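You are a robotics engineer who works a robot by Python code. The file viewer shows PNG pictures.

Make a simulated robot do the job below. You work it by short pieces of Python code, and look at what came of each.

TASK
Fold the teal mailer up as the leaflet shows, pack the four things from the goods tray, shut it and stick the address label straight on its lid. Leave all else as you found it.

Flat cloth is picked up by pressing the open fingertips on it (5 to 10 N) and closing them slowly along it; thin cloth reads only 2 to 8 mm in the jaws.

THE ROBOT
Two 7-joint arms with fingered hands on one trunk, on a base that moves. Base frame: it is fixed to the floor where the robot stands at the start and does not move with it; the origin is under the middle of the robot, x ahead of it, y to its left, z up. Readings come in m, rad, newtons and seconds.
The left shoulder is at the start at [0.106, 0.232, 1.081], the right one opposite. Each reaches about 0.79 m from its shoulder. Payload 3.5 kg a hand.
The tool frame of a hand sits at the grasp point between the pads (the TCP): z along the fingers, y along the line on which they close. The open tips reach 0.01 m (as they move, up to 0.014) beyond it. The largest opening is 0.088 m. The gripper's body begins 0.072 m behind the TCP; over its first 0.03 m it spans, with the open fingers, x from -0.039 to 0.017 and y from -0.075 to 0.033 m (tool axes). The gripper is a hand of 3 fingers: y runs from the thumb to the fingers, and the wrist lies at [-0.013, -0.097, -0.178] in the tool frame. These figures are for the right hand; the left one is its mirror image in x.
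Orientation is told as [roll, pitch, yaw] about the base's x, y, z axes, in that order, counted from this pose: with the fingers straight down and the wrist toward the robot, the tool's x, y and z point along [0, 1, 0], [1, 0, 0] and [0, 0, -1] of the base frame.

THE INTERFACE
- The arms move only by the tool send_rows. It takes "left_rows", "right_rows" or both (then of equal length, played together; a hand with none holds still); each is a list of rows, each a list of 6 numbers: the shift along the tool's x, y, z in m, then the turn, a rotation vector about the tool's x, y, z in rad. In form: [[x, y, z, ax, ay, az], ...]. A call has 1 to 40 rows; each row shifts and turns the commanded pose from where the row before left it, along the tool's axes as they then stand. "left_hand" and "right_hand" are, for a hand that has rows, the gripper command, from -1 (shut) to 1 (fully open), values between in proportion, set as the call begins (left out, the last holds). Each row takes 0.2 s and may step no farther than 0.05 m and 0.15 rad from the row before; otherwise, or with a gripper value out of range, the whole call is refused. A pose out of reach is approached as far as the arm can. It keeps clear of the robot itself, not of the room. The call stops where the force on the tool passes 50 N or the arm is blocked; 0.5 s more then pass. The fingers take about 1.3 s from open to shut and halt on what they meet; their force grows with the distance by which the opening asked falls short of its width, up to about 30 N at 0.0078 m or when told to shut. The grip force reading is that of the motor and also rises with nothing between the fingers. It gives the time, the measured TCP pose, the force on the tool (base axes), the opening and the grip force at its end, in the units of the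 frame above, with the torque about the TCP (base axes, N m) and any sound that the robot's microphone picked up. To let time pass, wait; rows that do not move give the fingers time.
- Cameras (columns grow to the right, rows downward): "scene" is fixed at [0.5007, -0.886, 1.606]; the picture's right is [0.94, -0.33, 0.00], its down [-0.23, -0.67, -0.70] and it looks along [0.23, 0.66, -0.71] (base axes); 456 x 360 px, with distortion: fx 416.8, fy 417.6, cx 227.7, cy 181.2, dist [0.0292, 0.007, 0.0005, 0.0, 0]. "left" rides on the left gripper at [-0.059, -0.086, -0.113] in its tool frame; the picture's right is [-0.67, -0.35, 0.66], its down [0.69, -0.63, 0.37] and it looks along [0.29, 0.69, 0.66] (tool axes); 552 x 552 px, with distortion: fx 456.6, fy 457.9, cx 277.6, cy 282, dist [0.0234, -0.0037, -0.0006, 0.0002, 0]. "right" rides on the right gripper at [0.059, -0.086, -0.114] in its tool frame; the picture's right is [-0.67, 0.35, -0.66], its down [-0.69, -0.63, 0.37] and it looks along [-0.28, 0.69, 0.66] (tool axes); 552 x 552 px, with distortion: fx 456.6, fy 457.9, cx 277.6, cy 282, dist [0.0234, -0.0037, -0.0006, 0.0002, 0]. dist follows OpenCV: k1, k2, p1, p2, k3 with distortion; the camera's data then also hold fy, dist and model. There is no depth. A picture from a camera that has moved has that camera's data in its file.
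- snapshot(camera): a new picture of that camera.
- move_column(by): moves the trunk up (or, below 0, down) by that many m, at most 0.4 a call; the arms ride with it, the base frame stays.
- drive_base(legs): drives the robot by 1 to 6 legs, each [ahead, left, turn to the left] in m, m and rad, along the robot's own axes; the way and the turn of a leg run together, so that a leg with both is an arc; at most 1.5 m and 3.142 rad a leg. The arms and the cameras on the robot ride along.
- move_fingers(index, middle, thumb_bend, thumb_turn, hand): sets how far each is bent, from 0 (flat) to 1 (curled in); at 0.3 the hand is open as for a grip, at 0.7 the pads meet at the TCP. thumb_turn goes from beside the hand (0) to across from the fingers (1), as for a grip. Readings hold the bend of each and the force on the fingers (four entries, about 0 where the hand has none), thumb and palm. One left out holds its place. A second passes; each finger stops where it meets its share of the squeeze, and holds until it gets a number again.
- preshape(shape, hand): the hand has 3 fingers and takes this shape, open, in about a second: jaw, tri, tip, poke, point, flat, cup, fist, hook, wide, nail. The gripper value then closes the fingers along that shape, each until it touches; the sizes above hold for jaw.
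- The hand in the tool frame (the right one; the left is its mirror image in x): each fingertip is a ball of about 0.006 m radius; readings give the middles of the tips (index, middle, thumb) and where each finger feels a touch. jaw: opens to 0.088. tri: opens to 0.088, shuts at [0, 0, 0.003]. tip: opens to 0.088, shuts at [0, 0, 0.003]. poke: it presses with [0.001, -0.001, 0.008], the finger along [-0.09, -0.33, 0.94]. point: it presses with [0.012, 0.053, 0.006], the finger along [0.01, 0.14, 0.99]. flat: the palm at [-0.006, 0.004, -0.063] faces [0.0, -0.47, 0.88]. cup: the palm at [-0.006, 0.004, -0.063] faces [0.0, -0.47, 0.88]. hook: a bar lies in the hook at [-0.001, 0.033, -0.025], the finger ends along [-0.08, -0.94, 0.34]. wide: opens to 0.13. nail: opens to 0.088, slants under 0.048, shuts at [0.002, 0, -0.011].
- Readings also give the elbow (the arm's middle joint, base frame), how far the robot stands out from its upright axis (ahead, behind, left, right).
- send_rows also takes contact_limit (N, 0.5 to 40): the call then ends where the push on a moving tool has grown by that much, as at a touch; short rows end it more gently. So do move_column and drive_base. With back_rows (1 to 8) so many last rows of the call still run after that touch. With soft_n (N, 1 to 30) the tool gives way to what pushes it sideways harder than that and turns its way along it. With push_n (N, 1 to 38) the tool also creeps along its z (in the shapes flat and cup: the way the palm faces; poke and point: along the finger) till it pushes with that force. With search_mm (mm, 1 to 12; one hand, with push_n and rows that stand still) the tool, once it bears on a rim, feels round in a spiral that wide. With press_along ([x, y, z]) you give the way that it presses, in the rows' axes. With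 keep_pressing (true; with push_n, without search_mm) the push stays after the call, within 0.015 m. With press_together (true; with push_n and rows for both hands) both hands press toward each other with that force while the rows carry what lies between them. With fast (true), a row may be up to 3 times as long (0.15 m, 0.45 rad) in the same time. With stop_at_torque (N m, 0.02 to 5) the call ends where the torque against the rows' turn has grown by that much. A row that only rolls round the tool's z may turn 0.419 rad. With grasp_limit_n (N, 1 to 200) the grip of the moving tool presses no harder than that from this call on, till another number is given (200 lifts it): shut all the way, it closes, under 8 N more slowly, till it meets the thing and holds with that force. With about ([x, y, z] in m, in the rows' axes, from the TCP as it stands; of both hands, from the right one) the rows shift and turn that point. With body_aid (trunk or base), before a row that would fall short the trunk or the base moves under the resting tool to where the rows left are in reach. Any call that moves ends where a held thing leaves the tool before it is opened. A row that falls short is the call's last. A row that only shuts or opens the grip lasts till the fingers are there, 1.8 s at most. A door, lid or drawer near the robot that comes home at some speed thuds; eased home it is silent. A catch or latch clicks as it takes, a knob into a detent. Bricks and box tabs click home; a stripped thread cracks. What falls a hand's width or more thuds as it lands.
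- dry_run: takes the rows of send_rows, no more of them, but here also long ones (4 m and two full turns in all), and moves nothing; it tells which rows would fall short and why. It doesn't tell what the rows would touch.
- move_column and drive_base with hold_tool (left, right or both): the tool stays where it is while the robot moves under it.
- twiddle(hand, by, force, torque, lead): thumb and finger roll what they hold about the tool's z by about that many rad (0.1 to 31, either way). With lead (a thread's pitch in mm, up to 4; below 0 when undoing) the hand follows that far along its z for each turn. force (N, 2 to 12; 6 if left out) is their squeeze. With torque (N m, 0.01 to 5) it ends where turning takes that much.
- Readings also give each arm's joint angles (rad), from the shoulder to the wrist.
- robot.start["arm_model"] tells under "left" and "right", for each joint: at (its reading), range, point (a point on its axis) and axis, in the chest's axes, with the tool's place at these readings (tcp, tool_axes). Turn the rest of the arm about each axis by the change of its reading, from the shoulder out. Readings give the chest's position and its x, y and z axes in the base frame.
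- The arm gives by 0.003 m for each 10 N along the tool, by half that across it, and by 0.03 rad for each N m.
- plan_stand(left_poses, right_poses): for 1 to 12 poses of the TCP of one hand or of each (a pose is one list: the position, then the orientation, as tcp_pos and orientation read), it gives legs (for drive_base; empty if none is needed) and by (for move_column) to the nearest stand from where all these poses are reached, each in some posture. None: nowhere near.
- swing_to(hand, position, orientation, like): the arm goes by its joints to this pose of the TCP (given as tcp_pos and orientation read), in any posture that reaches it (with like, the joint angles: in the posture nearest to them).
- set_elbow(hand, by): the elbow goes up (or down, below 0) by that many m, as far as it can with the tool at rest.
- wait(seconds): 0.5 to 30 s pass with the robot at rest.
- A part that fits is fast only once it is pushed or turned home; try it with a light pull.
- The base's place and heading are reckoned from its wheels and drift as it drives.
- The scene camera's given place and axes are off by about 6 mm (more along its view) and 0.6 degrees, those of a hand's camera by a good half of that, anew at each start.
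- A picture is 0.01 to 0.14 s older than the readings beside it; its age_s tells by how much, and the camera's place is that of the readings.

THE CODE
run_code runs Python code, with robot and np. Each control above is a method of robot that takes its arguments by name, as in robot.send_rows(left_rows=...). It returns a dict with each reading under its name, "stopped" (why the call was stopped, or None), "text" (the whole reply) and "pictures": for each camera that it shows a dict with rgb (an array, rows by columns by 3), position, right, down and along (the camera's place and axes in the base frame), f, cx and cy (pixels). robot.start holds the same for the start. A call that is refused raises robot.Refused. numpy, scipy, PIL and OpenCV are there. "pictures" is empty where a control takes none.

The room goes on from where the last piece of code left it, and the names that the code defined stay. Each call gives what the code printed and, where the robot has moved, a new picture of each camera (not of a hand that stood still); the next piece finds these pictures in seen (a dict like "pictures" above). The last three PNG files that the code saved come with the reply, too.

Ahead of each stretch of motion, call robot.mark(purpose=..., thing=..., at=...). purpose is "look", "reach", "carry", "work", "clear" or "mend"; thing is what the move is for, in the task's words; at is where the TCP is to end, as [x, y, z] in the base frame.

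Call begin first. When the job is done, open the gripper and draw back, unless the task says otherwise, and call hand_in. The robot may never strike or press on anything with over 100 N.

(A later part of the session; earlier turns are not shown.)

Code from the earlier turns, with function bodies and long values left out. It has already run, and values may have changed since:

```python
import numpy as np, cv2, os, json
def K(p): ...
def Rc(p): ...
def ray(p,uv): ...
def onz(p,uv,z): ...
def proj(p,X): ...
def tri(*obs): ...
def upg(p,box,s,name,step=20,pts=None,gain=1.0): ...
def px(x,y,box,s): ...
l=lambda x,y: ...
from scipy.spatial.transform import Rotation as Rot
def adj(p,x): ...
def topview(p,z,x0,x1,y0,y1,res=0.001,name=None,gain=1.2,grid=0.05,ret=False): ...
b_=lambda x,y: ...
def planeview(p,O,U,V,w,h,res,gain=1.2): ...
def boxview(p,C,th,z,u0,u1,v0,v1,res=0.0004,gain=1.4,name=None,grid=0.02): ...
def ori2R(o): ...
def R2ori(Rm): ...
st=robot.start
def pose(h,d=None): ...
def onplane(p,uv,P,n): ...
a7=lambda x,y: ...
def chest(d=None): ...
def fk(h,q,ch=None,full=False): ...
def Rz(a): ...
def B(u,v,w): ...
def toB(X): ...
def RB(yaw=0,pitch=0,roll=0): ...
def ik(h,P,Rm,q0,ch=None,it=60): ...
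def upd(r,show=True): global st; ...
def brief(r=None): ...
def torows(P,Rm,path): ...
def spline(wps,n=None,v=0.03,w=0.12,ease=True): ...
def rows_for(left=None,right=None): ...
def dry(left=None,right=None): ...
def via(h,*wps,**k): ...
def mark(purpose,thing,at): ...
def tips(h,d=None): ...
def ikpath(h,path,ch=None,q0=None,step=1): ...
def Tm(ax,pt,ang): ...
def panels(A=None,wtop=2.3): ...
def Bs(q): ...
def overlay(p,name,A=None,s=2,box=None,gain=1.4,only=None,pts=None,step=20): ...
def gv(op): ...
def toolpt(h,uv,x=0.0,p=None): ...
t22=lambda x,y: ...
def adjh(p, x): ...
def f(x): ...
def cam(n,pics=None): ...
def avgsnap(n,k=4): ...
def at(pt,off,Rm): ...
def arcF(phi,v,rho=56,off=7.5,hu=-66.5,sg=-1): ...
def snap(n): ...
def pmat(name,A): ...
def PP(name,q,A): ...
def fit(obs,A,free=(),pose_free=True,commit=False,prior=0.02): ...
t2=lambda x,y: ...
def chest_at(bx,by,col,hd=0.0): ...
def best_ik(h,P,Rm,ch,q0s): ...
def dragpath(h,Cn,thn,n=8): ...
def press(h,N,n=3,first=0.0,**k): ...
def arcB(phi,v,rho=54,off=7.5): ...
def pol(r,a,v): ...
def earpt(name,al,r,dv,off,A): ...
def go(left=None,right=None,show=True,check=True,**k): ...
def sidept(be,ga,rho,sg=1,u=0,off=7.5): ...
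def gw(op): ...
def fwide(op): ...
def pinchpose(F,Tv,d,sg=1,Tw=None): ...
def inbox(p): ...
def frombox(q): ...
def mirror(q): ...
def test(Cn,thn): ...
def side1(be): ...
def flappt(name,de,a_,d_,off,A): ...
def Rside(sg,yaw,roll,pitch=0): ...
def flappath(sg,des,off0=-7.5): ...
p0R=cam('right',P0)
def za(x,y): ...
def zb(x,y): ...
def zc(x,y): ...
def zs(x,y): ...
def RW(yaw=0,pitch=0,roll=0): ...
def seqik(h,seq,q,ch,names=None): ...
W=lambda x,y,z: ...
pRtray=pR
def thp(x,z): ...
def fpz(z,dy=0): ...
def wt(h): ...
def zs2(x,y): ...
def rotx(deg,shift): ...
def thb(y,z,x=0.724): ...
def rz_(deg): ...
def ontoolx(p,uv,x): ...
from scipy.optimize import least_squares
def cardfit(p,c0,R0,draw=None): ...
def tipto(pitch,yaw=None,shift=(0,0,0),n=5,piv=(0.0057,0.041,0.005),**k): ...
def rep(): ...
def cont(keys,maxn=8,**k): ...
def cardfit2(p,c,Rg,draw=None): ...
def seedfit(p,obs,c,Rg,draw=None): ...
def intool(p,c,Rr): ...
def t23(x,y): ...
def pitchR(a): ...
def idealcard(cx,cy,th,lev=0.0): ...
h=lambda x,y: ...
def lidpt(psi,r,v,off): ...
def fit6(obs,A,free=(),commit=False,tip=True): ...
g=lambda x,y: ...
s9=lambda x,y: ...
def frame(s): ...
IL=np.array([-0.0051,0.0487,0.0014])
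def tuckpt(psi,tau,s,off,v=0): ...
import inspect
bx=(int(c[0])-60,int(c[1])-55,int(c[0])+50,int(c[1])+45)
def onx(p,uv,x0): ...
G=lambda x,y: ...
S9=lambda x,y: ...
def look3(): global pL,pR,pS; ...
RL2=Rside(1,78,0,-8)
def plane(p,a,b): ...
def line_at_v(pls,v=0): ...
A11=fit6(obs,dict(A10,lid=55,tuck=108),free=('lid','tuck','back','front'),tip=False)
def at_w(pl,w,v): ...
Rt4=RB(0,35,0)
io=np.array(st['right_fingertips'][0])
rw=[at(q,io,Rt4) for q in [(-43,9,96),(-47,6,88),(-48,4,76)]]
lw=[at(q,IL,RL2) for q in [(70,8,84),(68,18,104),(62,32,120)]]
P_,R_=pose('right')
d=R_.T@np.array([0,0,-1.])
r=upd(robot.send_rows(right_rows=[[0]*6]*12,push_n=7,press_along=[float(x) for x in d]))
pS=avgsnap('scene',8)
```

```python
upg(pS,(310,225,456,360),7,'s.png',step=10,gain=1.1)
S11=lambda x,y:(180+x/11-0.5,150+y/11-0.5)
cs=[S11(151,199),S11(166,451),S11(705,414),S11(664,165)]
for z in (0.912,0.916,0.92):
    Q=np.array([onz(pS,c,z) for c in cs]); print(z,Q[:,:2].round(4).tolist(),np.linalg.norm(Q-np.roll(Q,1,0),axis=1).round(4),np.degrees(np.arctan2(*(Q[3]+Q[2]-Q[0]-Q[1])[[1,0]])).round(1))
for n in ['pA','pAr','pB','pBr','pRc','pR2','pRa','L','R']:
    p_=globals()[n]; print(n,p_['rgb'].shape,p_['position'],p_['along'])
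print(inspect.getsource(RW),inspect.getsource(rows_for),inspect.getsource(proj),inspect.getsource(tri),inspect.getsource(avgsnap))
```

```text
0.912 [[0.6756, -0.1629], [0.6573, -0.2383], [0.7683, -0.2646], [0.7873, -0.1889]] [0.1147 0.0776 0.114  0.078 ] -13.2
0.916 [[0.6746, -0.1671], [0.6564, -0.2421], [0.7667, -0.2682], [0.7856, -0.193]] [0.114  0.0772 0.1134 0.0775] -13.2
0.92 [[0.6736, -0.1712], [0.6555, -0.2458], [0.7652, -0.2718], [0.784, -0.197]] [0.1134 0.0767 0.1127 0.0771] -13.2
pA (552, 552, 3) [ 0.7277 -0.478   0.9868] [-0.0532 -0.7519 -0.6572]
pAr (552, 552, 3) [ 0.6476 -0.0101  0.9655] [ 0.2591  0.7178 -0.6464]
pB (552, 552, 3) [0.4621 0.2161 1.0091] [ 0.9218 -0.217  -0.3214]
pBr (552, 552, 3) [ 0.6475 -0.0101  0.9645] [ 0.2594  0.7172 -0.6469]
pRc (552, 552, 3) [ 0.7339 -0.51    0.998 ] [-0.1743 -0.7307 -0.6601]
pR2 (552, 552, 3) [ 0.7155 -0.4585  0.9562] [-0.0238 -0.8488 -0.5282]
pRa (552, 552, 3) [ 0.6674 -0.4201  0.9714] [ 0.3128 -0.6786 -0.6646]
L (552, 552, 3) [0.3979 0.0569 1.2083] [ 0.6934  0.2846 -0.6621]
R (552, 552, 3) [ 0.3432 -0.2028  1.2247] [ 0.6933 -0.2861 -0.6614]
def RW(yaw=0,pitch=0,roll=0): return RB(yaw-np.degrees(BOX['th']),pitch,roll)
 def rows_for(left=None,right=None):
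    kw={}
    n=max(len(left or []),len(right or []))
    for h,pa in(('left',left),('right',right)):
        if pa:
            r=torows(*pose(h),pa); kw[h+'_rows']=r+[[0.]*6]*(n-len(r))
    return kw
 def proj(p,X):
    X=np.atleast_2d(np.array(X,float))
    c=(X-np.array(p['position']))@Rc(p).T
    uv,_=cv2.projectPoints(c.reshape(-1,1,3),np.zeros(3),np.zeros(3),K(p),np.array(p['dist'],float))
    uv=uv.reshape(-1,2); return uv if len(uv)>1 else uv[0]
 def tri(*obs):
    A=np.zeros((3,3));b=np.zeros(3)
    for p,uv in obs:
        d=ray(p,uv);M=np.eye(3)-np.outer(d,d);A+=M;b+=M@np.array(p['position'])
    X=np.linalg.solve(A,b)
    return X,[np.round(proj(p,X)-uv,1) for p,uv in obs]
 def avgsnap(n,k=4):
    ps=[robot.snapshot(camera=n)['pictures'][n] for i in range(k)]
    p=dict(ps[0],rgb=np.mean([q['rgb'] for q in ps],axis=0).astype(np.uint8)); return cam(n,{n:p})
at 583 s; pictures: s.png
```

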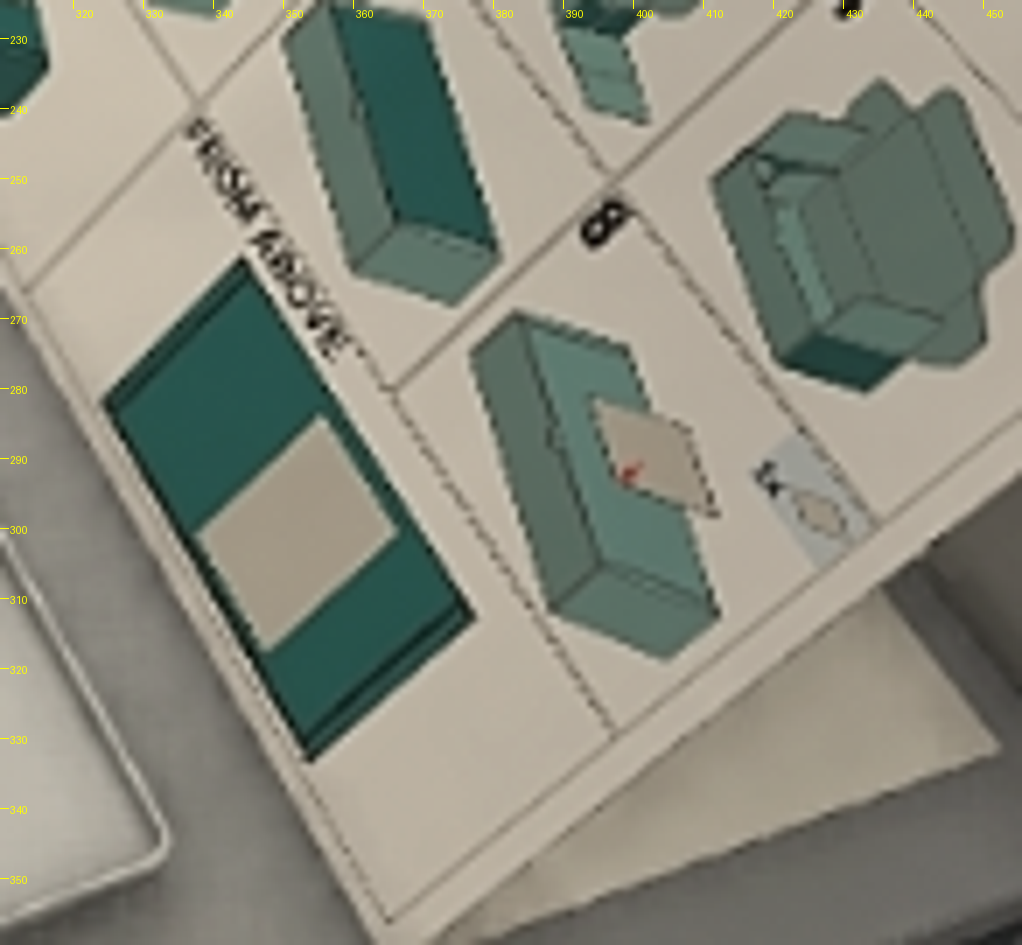

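```python
Hm=cv2.getPerspectiveTransform(np.float32([[243,256],[476,617],[309,765],[103,402]]),np.float32([[67.5,112.5],[67.5,-112.5],[-67.5,-112.5],[-67.5,112.5]]))
q=cv2.perspectiveTransform(np.float32([[[320,414],[398,531],[268,654],[195,537]]]),Hm)[0]; print(q.round(1),q.mean(0))
LC=np.array([0.6655,-0.2046,0.916]); LY=np.radians(-13.3)
ea=np.array([np.cos(LY),np.sin(LY),0]); eb=np.array([-np.sin(LY),np.cos(LY),0]); ez=np.array([0,0,1.])
RP=RW(-13.3,72,0)
wlook=(LC-0.075*ea+0.045*ez+0.01*eb,RW(-13.3,52,0))
pre=(LC-0.03*ea,RP); pin=(LC+0.012*ea,RP)
up1=(pose('right')[0]+np.array([-0.012,-0.01,0.03]),RB(0,37,0))
path=via('right',up1,wlook,pre,pin,n=24)
print(robot.dry_run(**rows_for(None,path))['text'])
back=[(LC-0.04*ea+0.02*ez,RP),(LC-0.05*ea+0.06*ez,RP),(B(-44,-60,125),RB(-3,72,0)),(B(-44,-19,95),RB(0,72,0)),(B(-44,-19,85),RB(0,76,0))]
print(robot.dry_run(**rows_for(None,path+spline([pin]+back,n=16)))['text'])
print(st['right_joint angles'],[j['range'] for j in robot.start['arm_model']['right']['joints']] if 'joints' in robot.start['arm_model']['right'] else robot.start['arm_model']['right'])
```

```text
[[ 54.3  16.9]
 [ 56.  -55.9]
 [-54.8 -56.9]
 [-58.3  16.6]] [ -0.6965 -19.8345]
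every row is in reach
right fingertips at the last pose, as now bent (base frame): [[0.683, -0.204, 0.915], [0.683, -0.22, 0.922], [0.666, -0.21, 0.871]]
every row is in reach
right fingertips at the last pose, as now bent (base frame): [[0.637, 0.046, 0.925], [0.641, 0.031, 0.932], [0.626, 0.036, 0.88]]
[0.939, 0.15, -1.323, 1.925, 0.354, -2.283, 2.236] {'at': [1.61757, 1.64829, -0.55292, 2.21727, 2.35672, -2.05478, 1.72334], 'range': [[-1.15192, 2.96706], [-0.40143, 2.56563], [-2.56563, 2.56563], [0.03491, 2.51327], [-2.86234, 2.86234], [-2.86234, 2.86234], [-3.00197, 3.00197]], 'point': [[0.0359, -0.1724, 0.0006], [0.0558, -0.2336, 0.0206], [0.0756, -0.3175, 0.0477], [0.1353, -0.5026, 0.1339], [0.1707, -0.4394, 0.1969], [0.2178, -0.2734, 0.2863], [0.2608, -0.2734, 0.2519]], 'axis': [[-0.0012, -0.9552, 0.296], [0.0501, -0.2957, -0.954], [0.2192, -0.9286, 0.2994], [-0.8555, -0.0354, 0.5166], [0.2423, 0.8543, 0.4599], [0.9254, 0.1316, 0.3555], [0.7807, -0.0006, -0.6249]], 'slides': [False, False, False, False, False, False, False], 'tcp': [0.3557, -0.2608, 0.1379], 'tool_axes': [[0.0003, 1.0, -0.0006], [0.9689, -0.0001, 0.2474], [0.2474, -0.0006, -0.9689]]}
at 583 s; pictures: scene
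```

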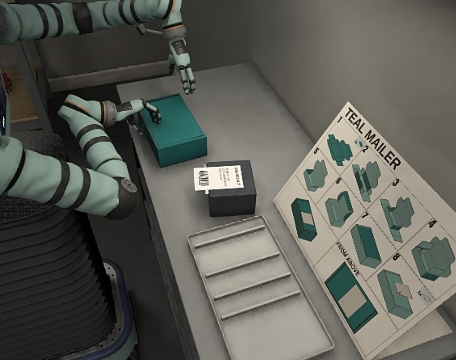

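```python
print([onz(pS,uv,0.84).round(3) for uv in [(131,132),(160,215),(175,262)]])
P_,R_=pose('right')
up1=(P_+np.array([-0.016,-0.006,0.028]),RB(0,36,0))
up2=(np.array([0.595,-0.04,0.972]),RW(-4,44,0))
wlook=(LC-0.07*ea+0.05*ez+0.005*eb,RW(-13.3,52,0))
mark('reach','address label',wlook[0])
r=go(right=via('right',up1,up2,wlook,v=0.035),right_hand=gv(0.078))
pR=avgsnap('right',3); pL=avgsnap('left',3); pS=avgsnap('scene',6); pLab=pR
upg(pR,(0,0,552,552),1.8,'r.png',step=50,gain=1.0)
upg(pL,(0,0,552,552),1.8,'l.png',step=50,gain=1.3)
overlay(pS,'s.png',dict(A11,lid=90,back=90,tuck=90,front=90),s=9,box=bx,gain=1.3,only=['front','back','sR','lid'],step=10)
```

```text
[array([0.563, 0.118, 0.84 ]), array([ 0.572, -0.222,  0.84 ]), array([ 0.573, -0.364,  0.84 ])]
t 585.5 stopped: None
  left B [ 57.6  78.9 127.5] ori [ -0.2   8.7 -75.5] F [-0.41 -0.28  1.1 ] op 0.0872 ff [0.0, 0.0, 0.0, 0.0, 0.1, 0.0] elb [0.5007, 0.3837, 1.0833]
  right B [ -88.1 -243.3  121.3] ori [  0.1 -51.7 -13.4] F [-0.09  0.2   0.4 ] op 0.0785 ff [0.0, 0.0, 0.0, 0.0, 0.0, 0.0] elb [0.4067, -0.4382, 0.956]
  >> right joints allow a turn about the tool's z of: [1.396, 0.0]
at 585 s; pictures: scene, right, r.png, l.png, s.png
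```

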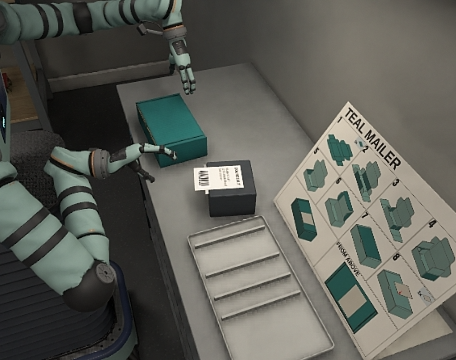

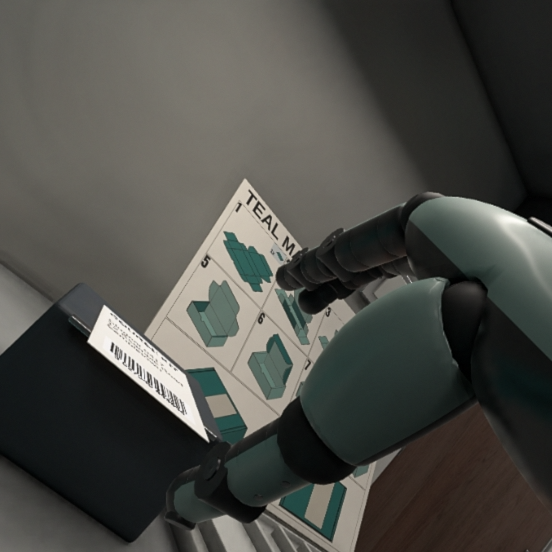

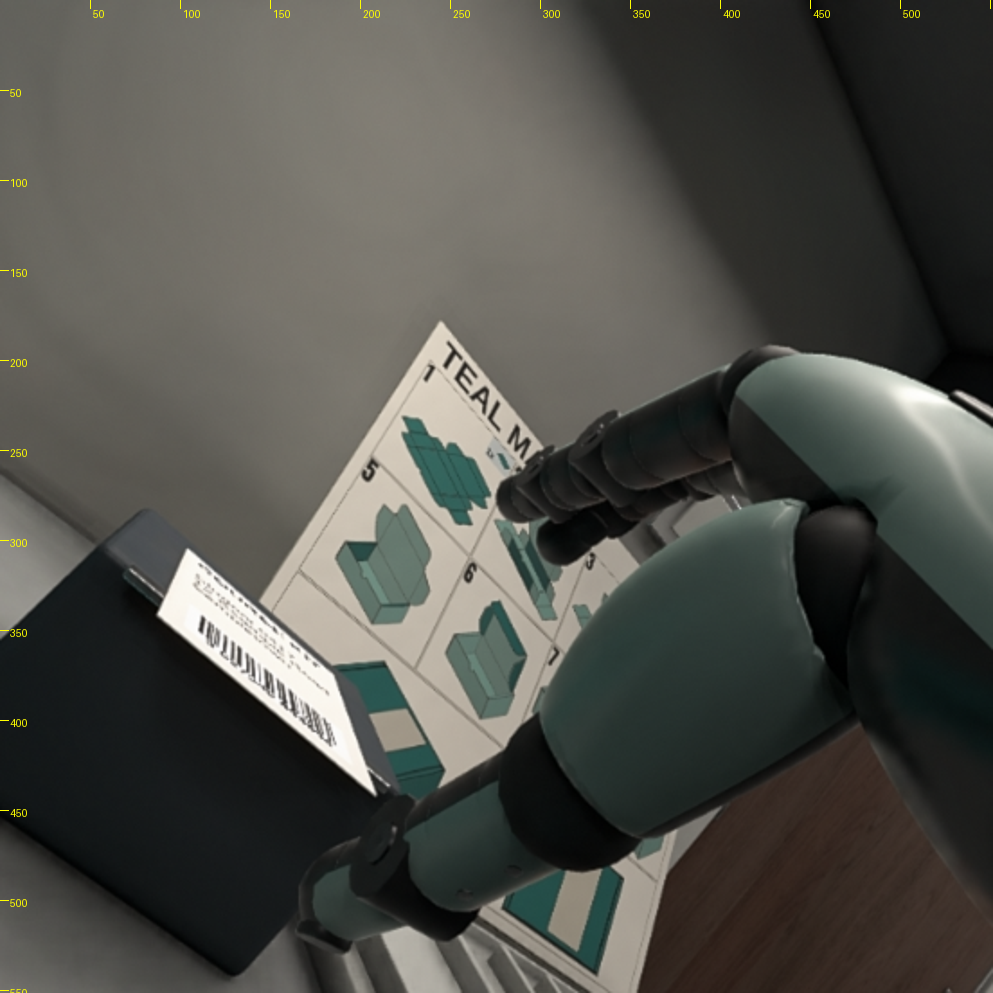

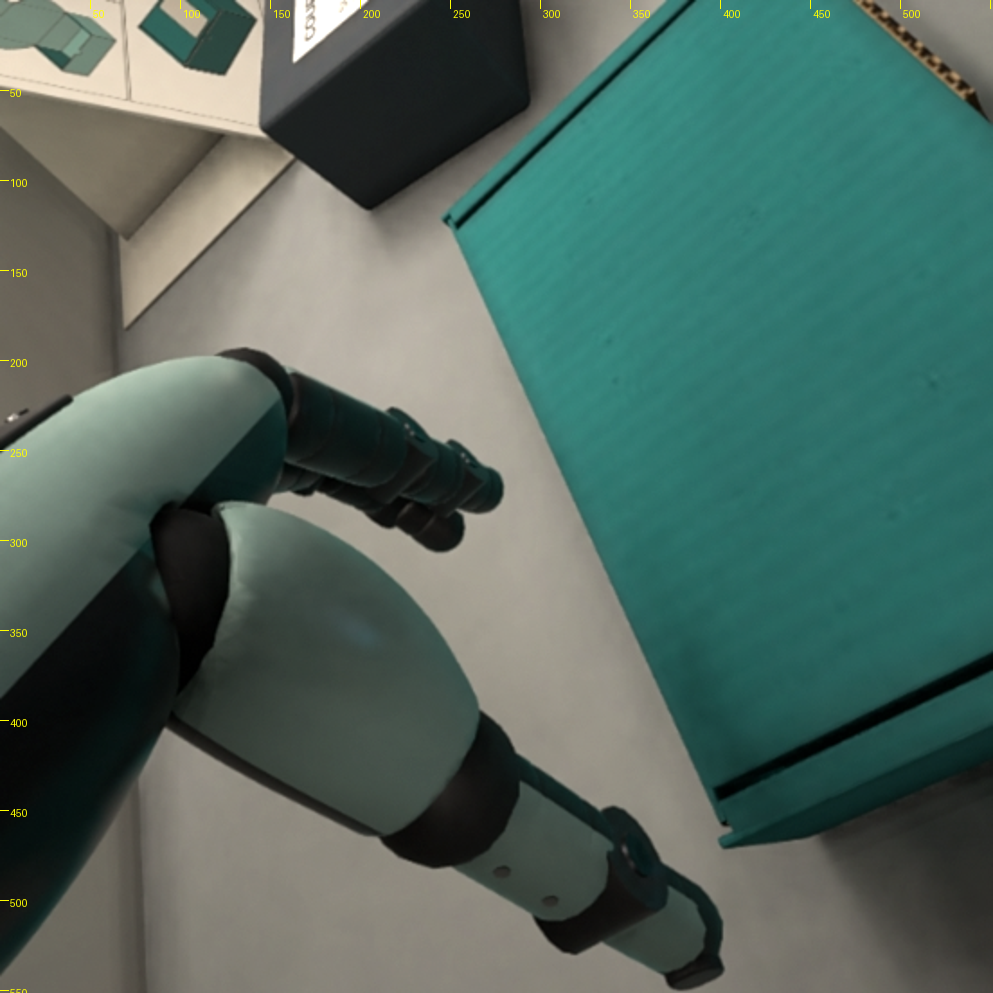

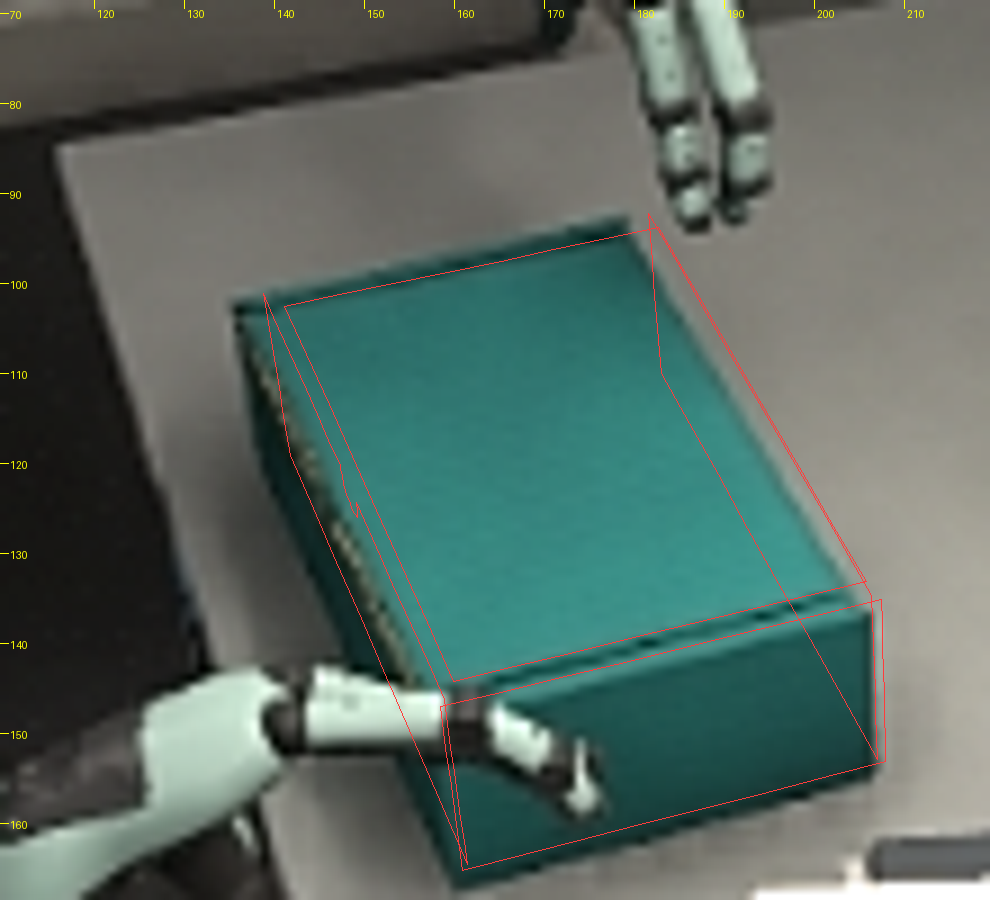

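```python
upg(pR,(60,280,240,460),5.5,'r.png',step=20,gain=1.0)
cr=[G(157,614),G(376,796),G(332,672),G(188,549)]
for a,b in zip(cr,cs): print(tri((pR,a),(pS,b)))
def labpts(x,L=0.111,W=0.075):
    Rm=Rot.from_euler('zyx',[x[3],0,0]).as_matrix()@Rot.from_euler('y',x[4]).as_matrix()@Rot.from_euler('x',x[5]).as_matrix()
    return x[:3]+np.array([[0,W/2,0],[0,-W/2,0],[L,-W/2,0],[L,W/2,0]])@Rm.T
so=least_squares(lambda x:np.r_[(proj(pR,labpts(np.r_[x,0,0]))-np.array(cr)).ravel(),0.7*(proj(pS,labpts(np.r_[x,0,0]))-np.array(cs)).ravel()],np.r_[LC,LY])
print(so.x[:3],np.degrees(so.x[3]),so.fun.round(1))
so2=least_squares(lambda x:(proj(pR,labpts(np.r_[x,0,0]))-np.array(cr)).ravel(),np.r_[LC,LY]); print(so2.x[:3],np.degrees(so2.x[3]),so2.fun.round(1))
print(st['right_joint angles'],st['right_elbow'])
```

```text
(array([ 0.6763, -0.163 ,  0.9162]), [array([-0.1,  7.4]), array([ 0.2, -1.3])])
(array([ 0.6592, -0.2374,  0.9156]), [array([0.7, 8.2]), array([ 0.6, -1.5])])
(array([ 0.7697, -0.2631,  0.9157]), [array([0.2, 5.7]), array([ 0.4, -1.7])])
(array([ 0.7869, -0.19  ,  0.9163]), [array([-0.1,  3.6]), array([ 0.1, -1. ])])
[ 0.6697 -0.1983  0.9182] -13.445341978626278 [ 0.5  0.6 -0.3 -0.5  0.5  1.7 -0.7 -0.3  0.6 -1.7  0.7 -2.3 -0.2 -2.2 -0.3 -1.5]
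[ 0.6691 -0.1979  0.9185] -13.407254996969067 [ 0.3  0.2 -0.1 -0.6  0.5  1.4 -0.9 -0.7]
[0.595, 0.756, -1.253, 2.498, -0.033, -2.41, 2.258] [0.4067, -0.4382, 0.956]
at 585 s; pictures: r.png
```

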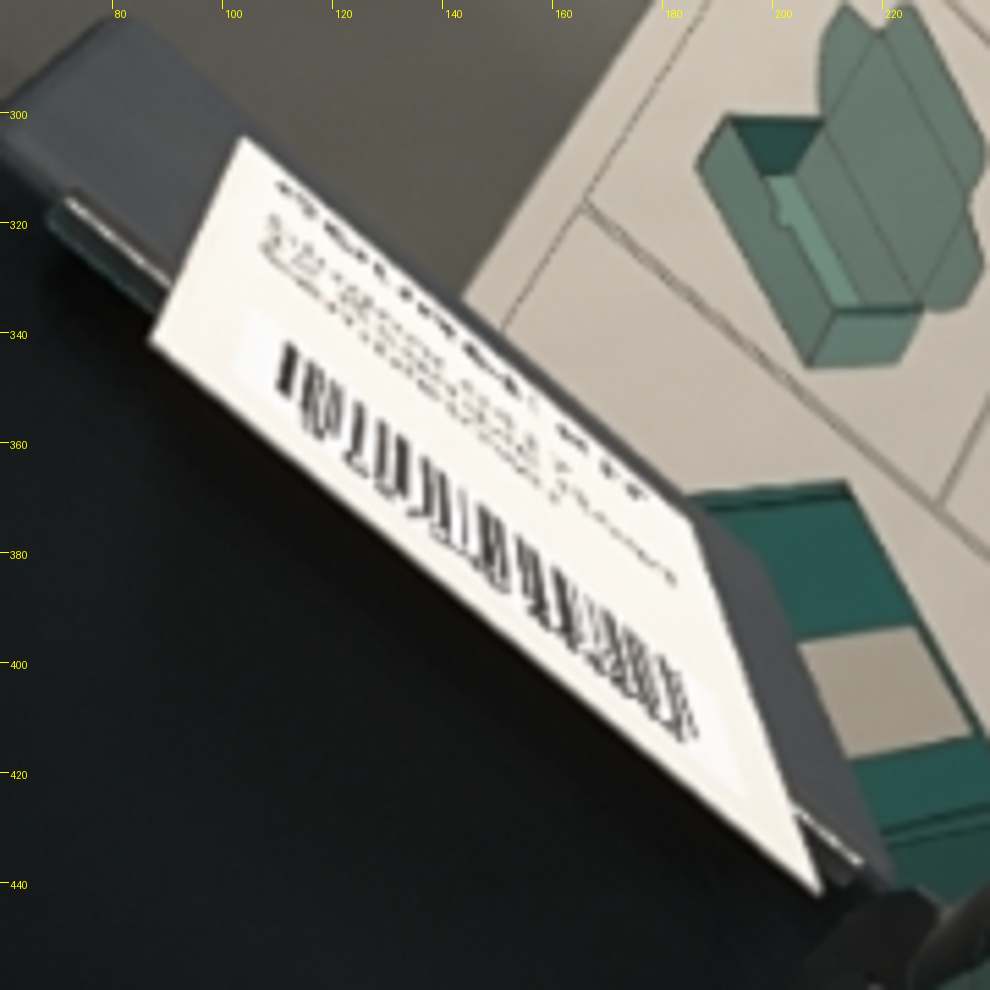

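```python
LC=np.array([0.6688,-0.1985,0.917]); LY=np.radians(-13.4)
ea=np.array([np.cos(LY),np.sin(LY),0]); eb=np.array([-np.sin(LY),np.cos(LY),0])
RP=RW(-13.4,70,0); PO=np.array([-0.001,0,0.003])   # pinch point in the tool
lp=lambda a,h=0,Rm=RP:(LC+a*ea+h*ez-Rm@PO,Rm)
path=via('right',lp(-0.04,0.012,RW(-13.4,64,0)),lp(-0.015,0.001),lp(0.011),v=0.02,w=0.1)
print(len(path),robot.dry_run(**rows_for(None,path+[lp(-0.02),lp(-0.05),lp(-0.08,0.005),lp(-0.08,0.04)]))['text'])
mark('reach','address label',path[-1][0])
r=go(right=path,right_hand=gv(0.034))
print(wt('right'),st['right_joint angles'])
pR=avgsnap('right',3); pS=avgsnap('scene',6)
upg(pR,(0,0,552,552),1.8,'r.png',step=50,gain=1.3,pts=proj(pR,labpts(np.r_[LC,LY,0,0])))
upg(pS,(150,150,260,230),9,'s.png',step=10,gain=1.1)
```

```text
7 every row is in reach
right fingertips at the last pose, as now bent (base frame): [[0.608, -0.177, 0.999], [0.604, -0.191, 0.999], [0.575, -0.174, 0.914]]
t 587.2 stopped: None
  left B [ 57.6  78.8 127.6] ori [ -0.2   8.7 -75.5] F [ 0.28 -0.41  0.1 ] op 0.0872 ff [0.1, 0.0, 0.0, 0.1, 0.0, 0.0] elb [0.4994, 0.3813, 1.0802]
  right B [ -10.8 -261.6   78.5] ori [ -0.2 -70.1 -13.1] F [-0.49  0.22 -0.1 ] op 0.0336 ff [0.1, 0.0, 0.1, 0.0, 0.0, 0.0] elb [0.4354, -0.438, 0.9784]
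  >> right joints allow a turn about the tool's z of: [1.396, -3.665]
[[ 0.6883 -0.1964  0.94  ]
 [ 0.6844 -0.2101  0.9391]
 [ 0.6712 -0.1982  0.8965]] [0.74, 0.791, -1.424, 2.033, -0.33, -2.229, 2.555]
at 587 s; pictures: scene, right, r.png, s.png
```

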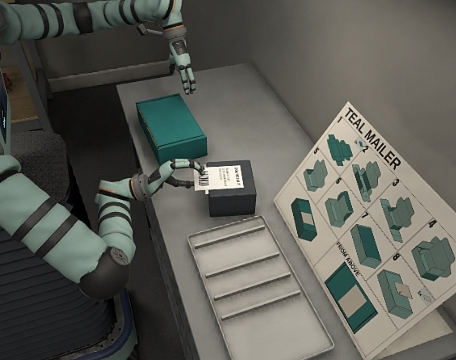

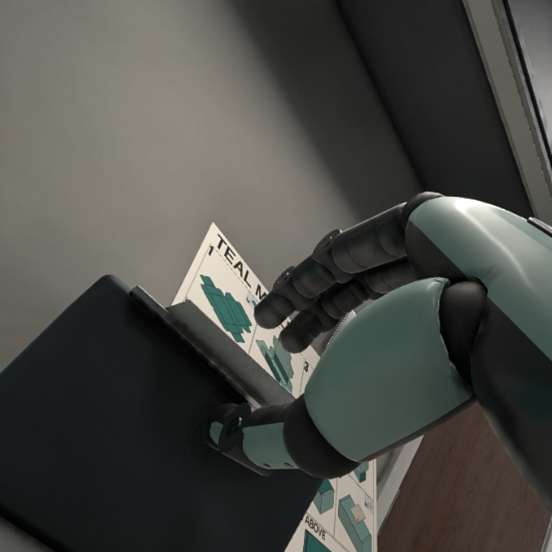

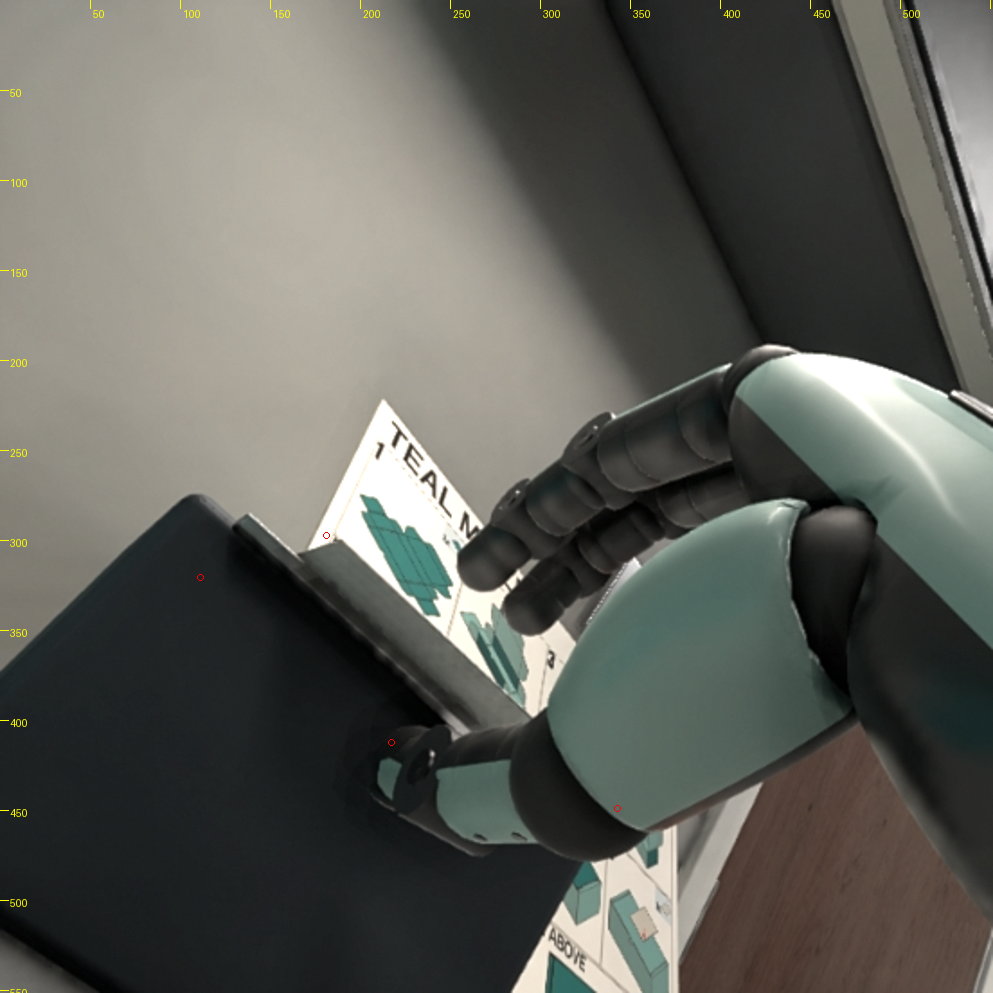

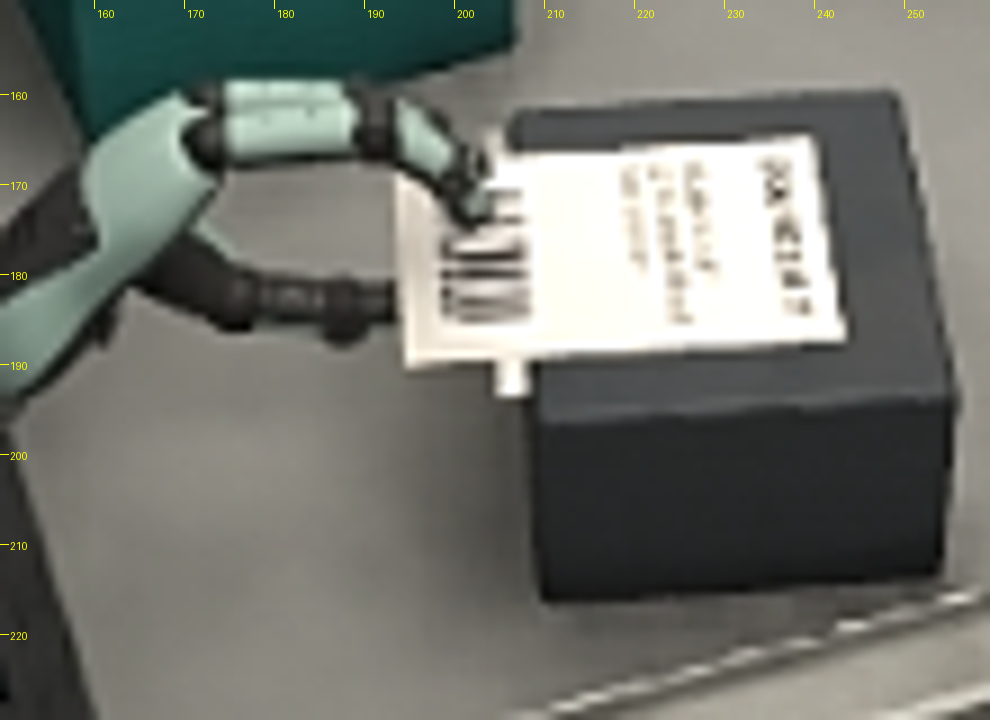

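```python
P_,R_=pose('right')
mark('reach','address label',P_-0.0015*ez)
r=go(right=[(P_-0.0015*ez,R_)]*5,right_hand=-1,grasp_limit_n=14)
rep()
pR=avgsnap('right',3); pS=avgsnap('scene',6)
upg(pR,(100,200,400,500),3.3,'r.png',step=50,gain=1.5)
upg(pS,(150,150,260,230),9,'s.png',step=10,gain=1.1)
```

```text
t 588.7 stopped: None
  left B [ 57.5  78.9 127.6] ori [ -0.2   8.7 -75.5] F [-0.4   0.02 -0.3 ] op 0.0872 ff [0.0, 0.0, 0.0, 0.0, 0.0, 0.0] elb [0.4994, 0.3813, 1.0802]
  right B [ -12.1 -260.9   79. ] ori [ -0.2 -70.2 -13.1] F [-0.4   0.02  1.5 ] op 0.0001 ff [1.1, 0.9, 0.1, 0.0, 0.0, 0.0] elb [0.4375, -0.4343, 0.9787]
  >> right joints allow a turn about the tool's z of: [1.396, -3.665]
[[0.6817, -0.1949, 0.9218], [0.6751, -0.1992, 0.9094]] [[0.0052, -0.0004, 0.006], [-0.0096, 0.0001, 0.0063], None] [-0.4, 0.0, 1.5] [[0.0048, 0.0041, 0.0037], [-0.0092, 0.0049, 0.0049], [-0.0009, -0.0094, 0.0027]] [0.67, 0.7, 0.67, 1.0] 0.1
at 589 s; pictures: scene, right, r.png, s.png
```

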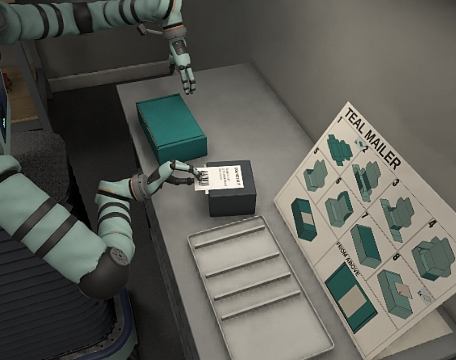

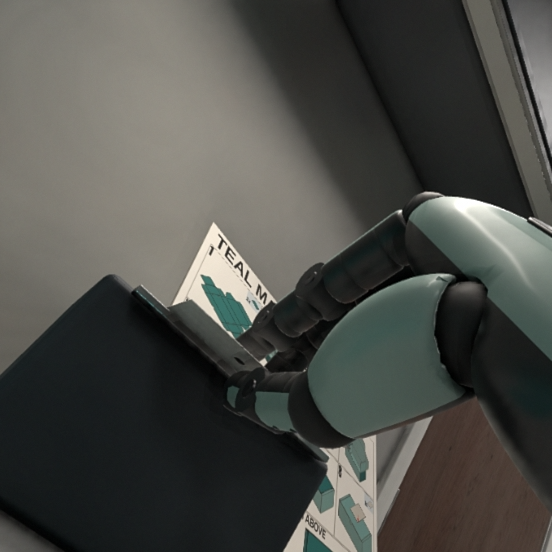

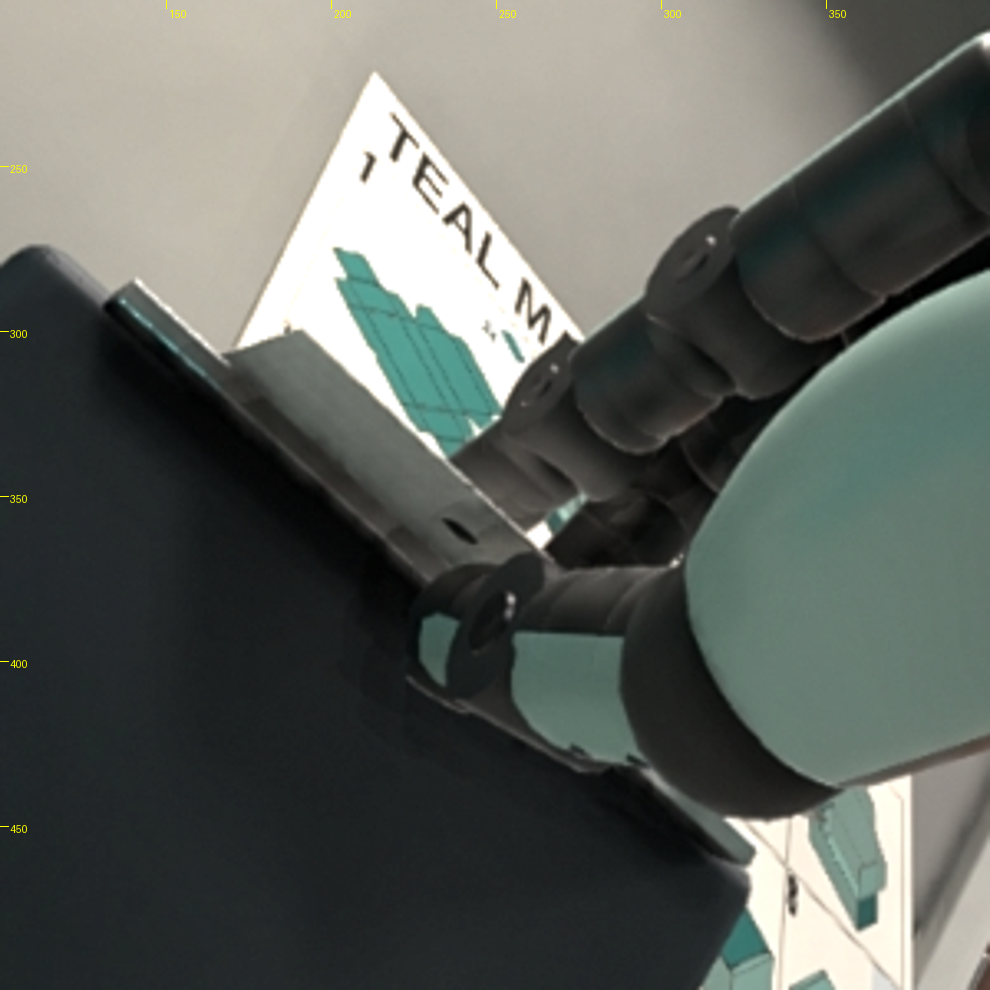

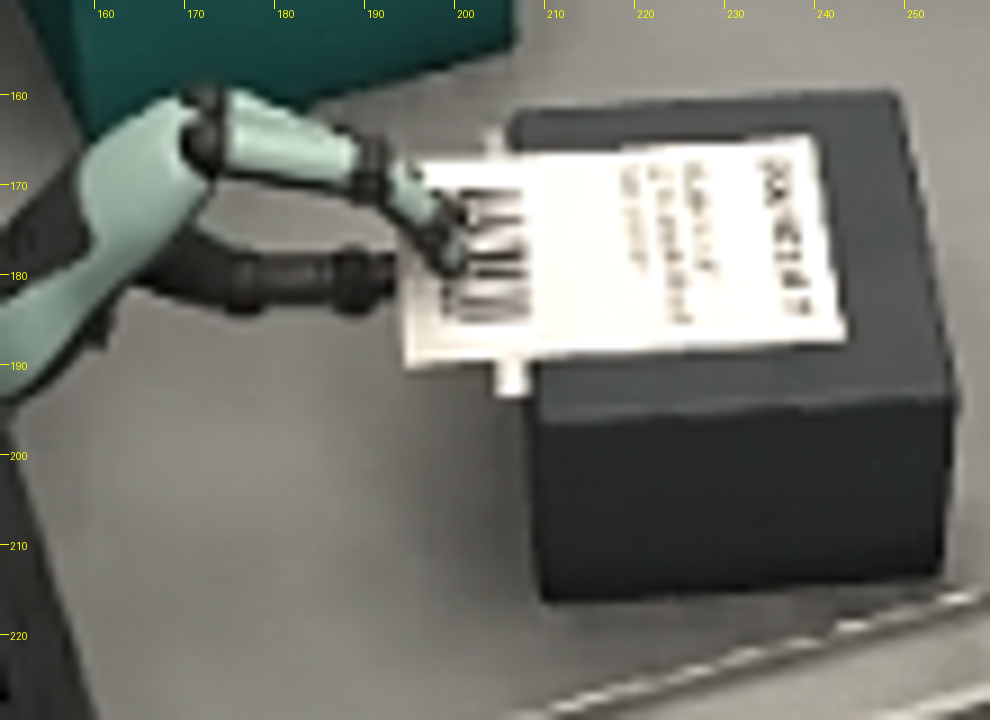

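```python
print(r['text'])
P_,R_=pose('right')
r=go(right=[(P_+0.001*ez,R_)]*3,right_hand=-1)
rep()
```

```text
t: 588.7
left_tcp_pos: [0.7289, 0.1442, 0.9678]
left_orientation: [-0.003, 0.152, -1.318]
left_force: [-0.4, 0.0, -0.3]
left_mean force: [-0.06, -0.13, 0.0]
left_ft_torque: [-0.01, 0.02, 0.02]
left_opening: 0.0872
left_grip_force: 0.1
left_shape: wide
left_bend: [0.31, 0.3, 0.33, 0.97]
left_finger forces: [0.0, 0.0, 0.0, 0.0, 0.0, 0.0]
left_fingertips: [[-0.0051, 0.0495, 0.0026], [0.0093, 0.0503, 0.0036], [0.0003, -0.0507, 0.0013]]
left_joint angles: [1.08, 0.869, -0.635, 1.593, 2.044, -1.759, 0.012]
left_elbow: [0.4994, 0.3813, 1.0802]
right_tcp_pos: [0.6759, -0.1985, 0.9192]
right_orientation: [-0.004, -1.225, -0.229]
right_force: [-0.4, 0.0, 1.5]
right_mean force: [-0.05, 0.11, -0.18]
right_ft_torque: [0.03, -0.01, 0.0]
right_opening: 0.0001
right_grip_force: 0.1
right_shape: jaw
right_bend: [0.67, 0.7, 0.67, 1.0]
right_finger forces: [1.1, 0.9, 0.1, 0.0, 0.0, 0.0]
right_fingertips: [[0.0048, 0.0041, 0.0037], [-0.0092, 0.0049, 0.0049], [-0.0009, -0.0094, 0.0027]]
right_touch: [[0.0052, -0.0004, 0.006], [-0.0096, 0.0001, 0.0063], -]
right_joint angles: [0.738, 0.787, -1.426, 2.032, -0.333, -2.231, 2.555]
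right_elbow: [0.4375, -0.4343, 0.9787]
right joints allow a turn about the tool's z of: [1.396, -3.665]
trunk travel left (down, up): [-0.239, 0.216]
robot x, y, heading: [0.1977, -0.0272, 0.004]
stands out: [0.572, 0.236, 0.487, 0.473]
chest position: [0.2148, -0.0255, 1.1626]
chest axes: [[0.9919, 0.0034, -0.1271], [-0.0035, 1.0, -0.0002], [0.1271, 0.0006, 0.9919]]
t 589.4 stopped: None
  left B [ 57.6  79.1 127.4] ori [ -0.2   8.7 -75.5] F [-0.22 -0.49 -0.6 ] op 0.0872 ff [0.0, 0.1, 0.0, 0.0, 0.0, 0.0] elb [0.4994, 0.3813, 1.0802]
  right B [ -10.4 -260.3   78.9] ori [ -0.1 -70.3 -13.1] F [1.02 0.35 3.3 ] op 0.0 ff [10.5, 5.2, 0.0, 0.0, 12.0, 0.1] elb [0.4341, -0.4347, 0.9777]
  >> right joints allow a turn about the tool's z of: [1.396, -3.665]
[[0.6814, -0.1952, 0.92], [0.6776, -0.1978, 0.9119]] [[0.0044, -0.0011, 0.0038], [-0.0125, -0.0004, 0.0063], [0.0005, -0.0031, 0.0011]] [1.0, 0.4, 3.3] [[0.0035, 0.0019, 0.0027], [-0.0104, 0.0029, 0.0031], [0.0001, -0.0068, 0.0025]] [0.7, 0.71, 0.69, 1.0] 13.8
at 589 s; pictures: scene
```

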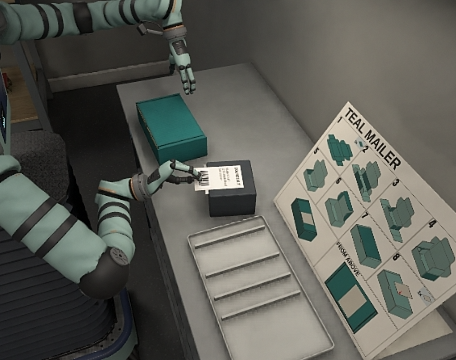

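```python
P_,R_=pose('right'); Pg=P_.copy()
wp=[(P_-0.008*ea+0.003*ez,R_),(P_-0.03*ea+0.012*ez,R_)]
mark('carry','address label',wp[-1][0])
r=go(right=via('right',*wp,n=7),contact_limit=12)
rep()
pR=avgsnap('right',3); pS=avgsnap('scene',6)
upg(pR,(0,150,400,552),2.5,'r.png',step=50,gain=1.5)
upg(pS,(150,150,260,230),9,'s.png',step=10,gain=1.1)
```

```text
t 591.3 stopped: None
  left B [ 57.5  78.8 127.6] ori [ -0.2   8.7 -75.5] F [-0.34 -0.88 -0.2 ] op 0.0872 ff [0.0, 0.0, 0.0, 0.0, 0.1, 0.1] elb [0.4994, 0.3813, 1.0802]
  right B [ -39.  -252.6   90.4] ori [ -0.2 -70.  -13. ] F [ 0.4  -0.02  1.  ] op 0.0 ff [8.8, 4.0, 0.0, 0.0, 12.5, 0.0] elb [0.421, -0.4342, 0.9686]
  >> right joints allow a turn about the tool's z of: [1.396, -3.491]
[[0.6523, -0.1888, 0.9299], [0.6486, -0.1915, 0.9234]] [[0.0044, -0.0016, 0.004], [-0.0099, -0.0026, 0.0037], [-0.0004, -0.0029, 0.0007]] [0.4, 0.0, 1.0] [[0.0036, 0.0004, 0.003], [-0.0099, 0.0023, 0.0028], [0.0001, -0.0068, 0.0025]] [0.71, 0.71, 0.69, 1.0] 13.5
at 591 s; pictures: scene, right, r.png, s.png
```

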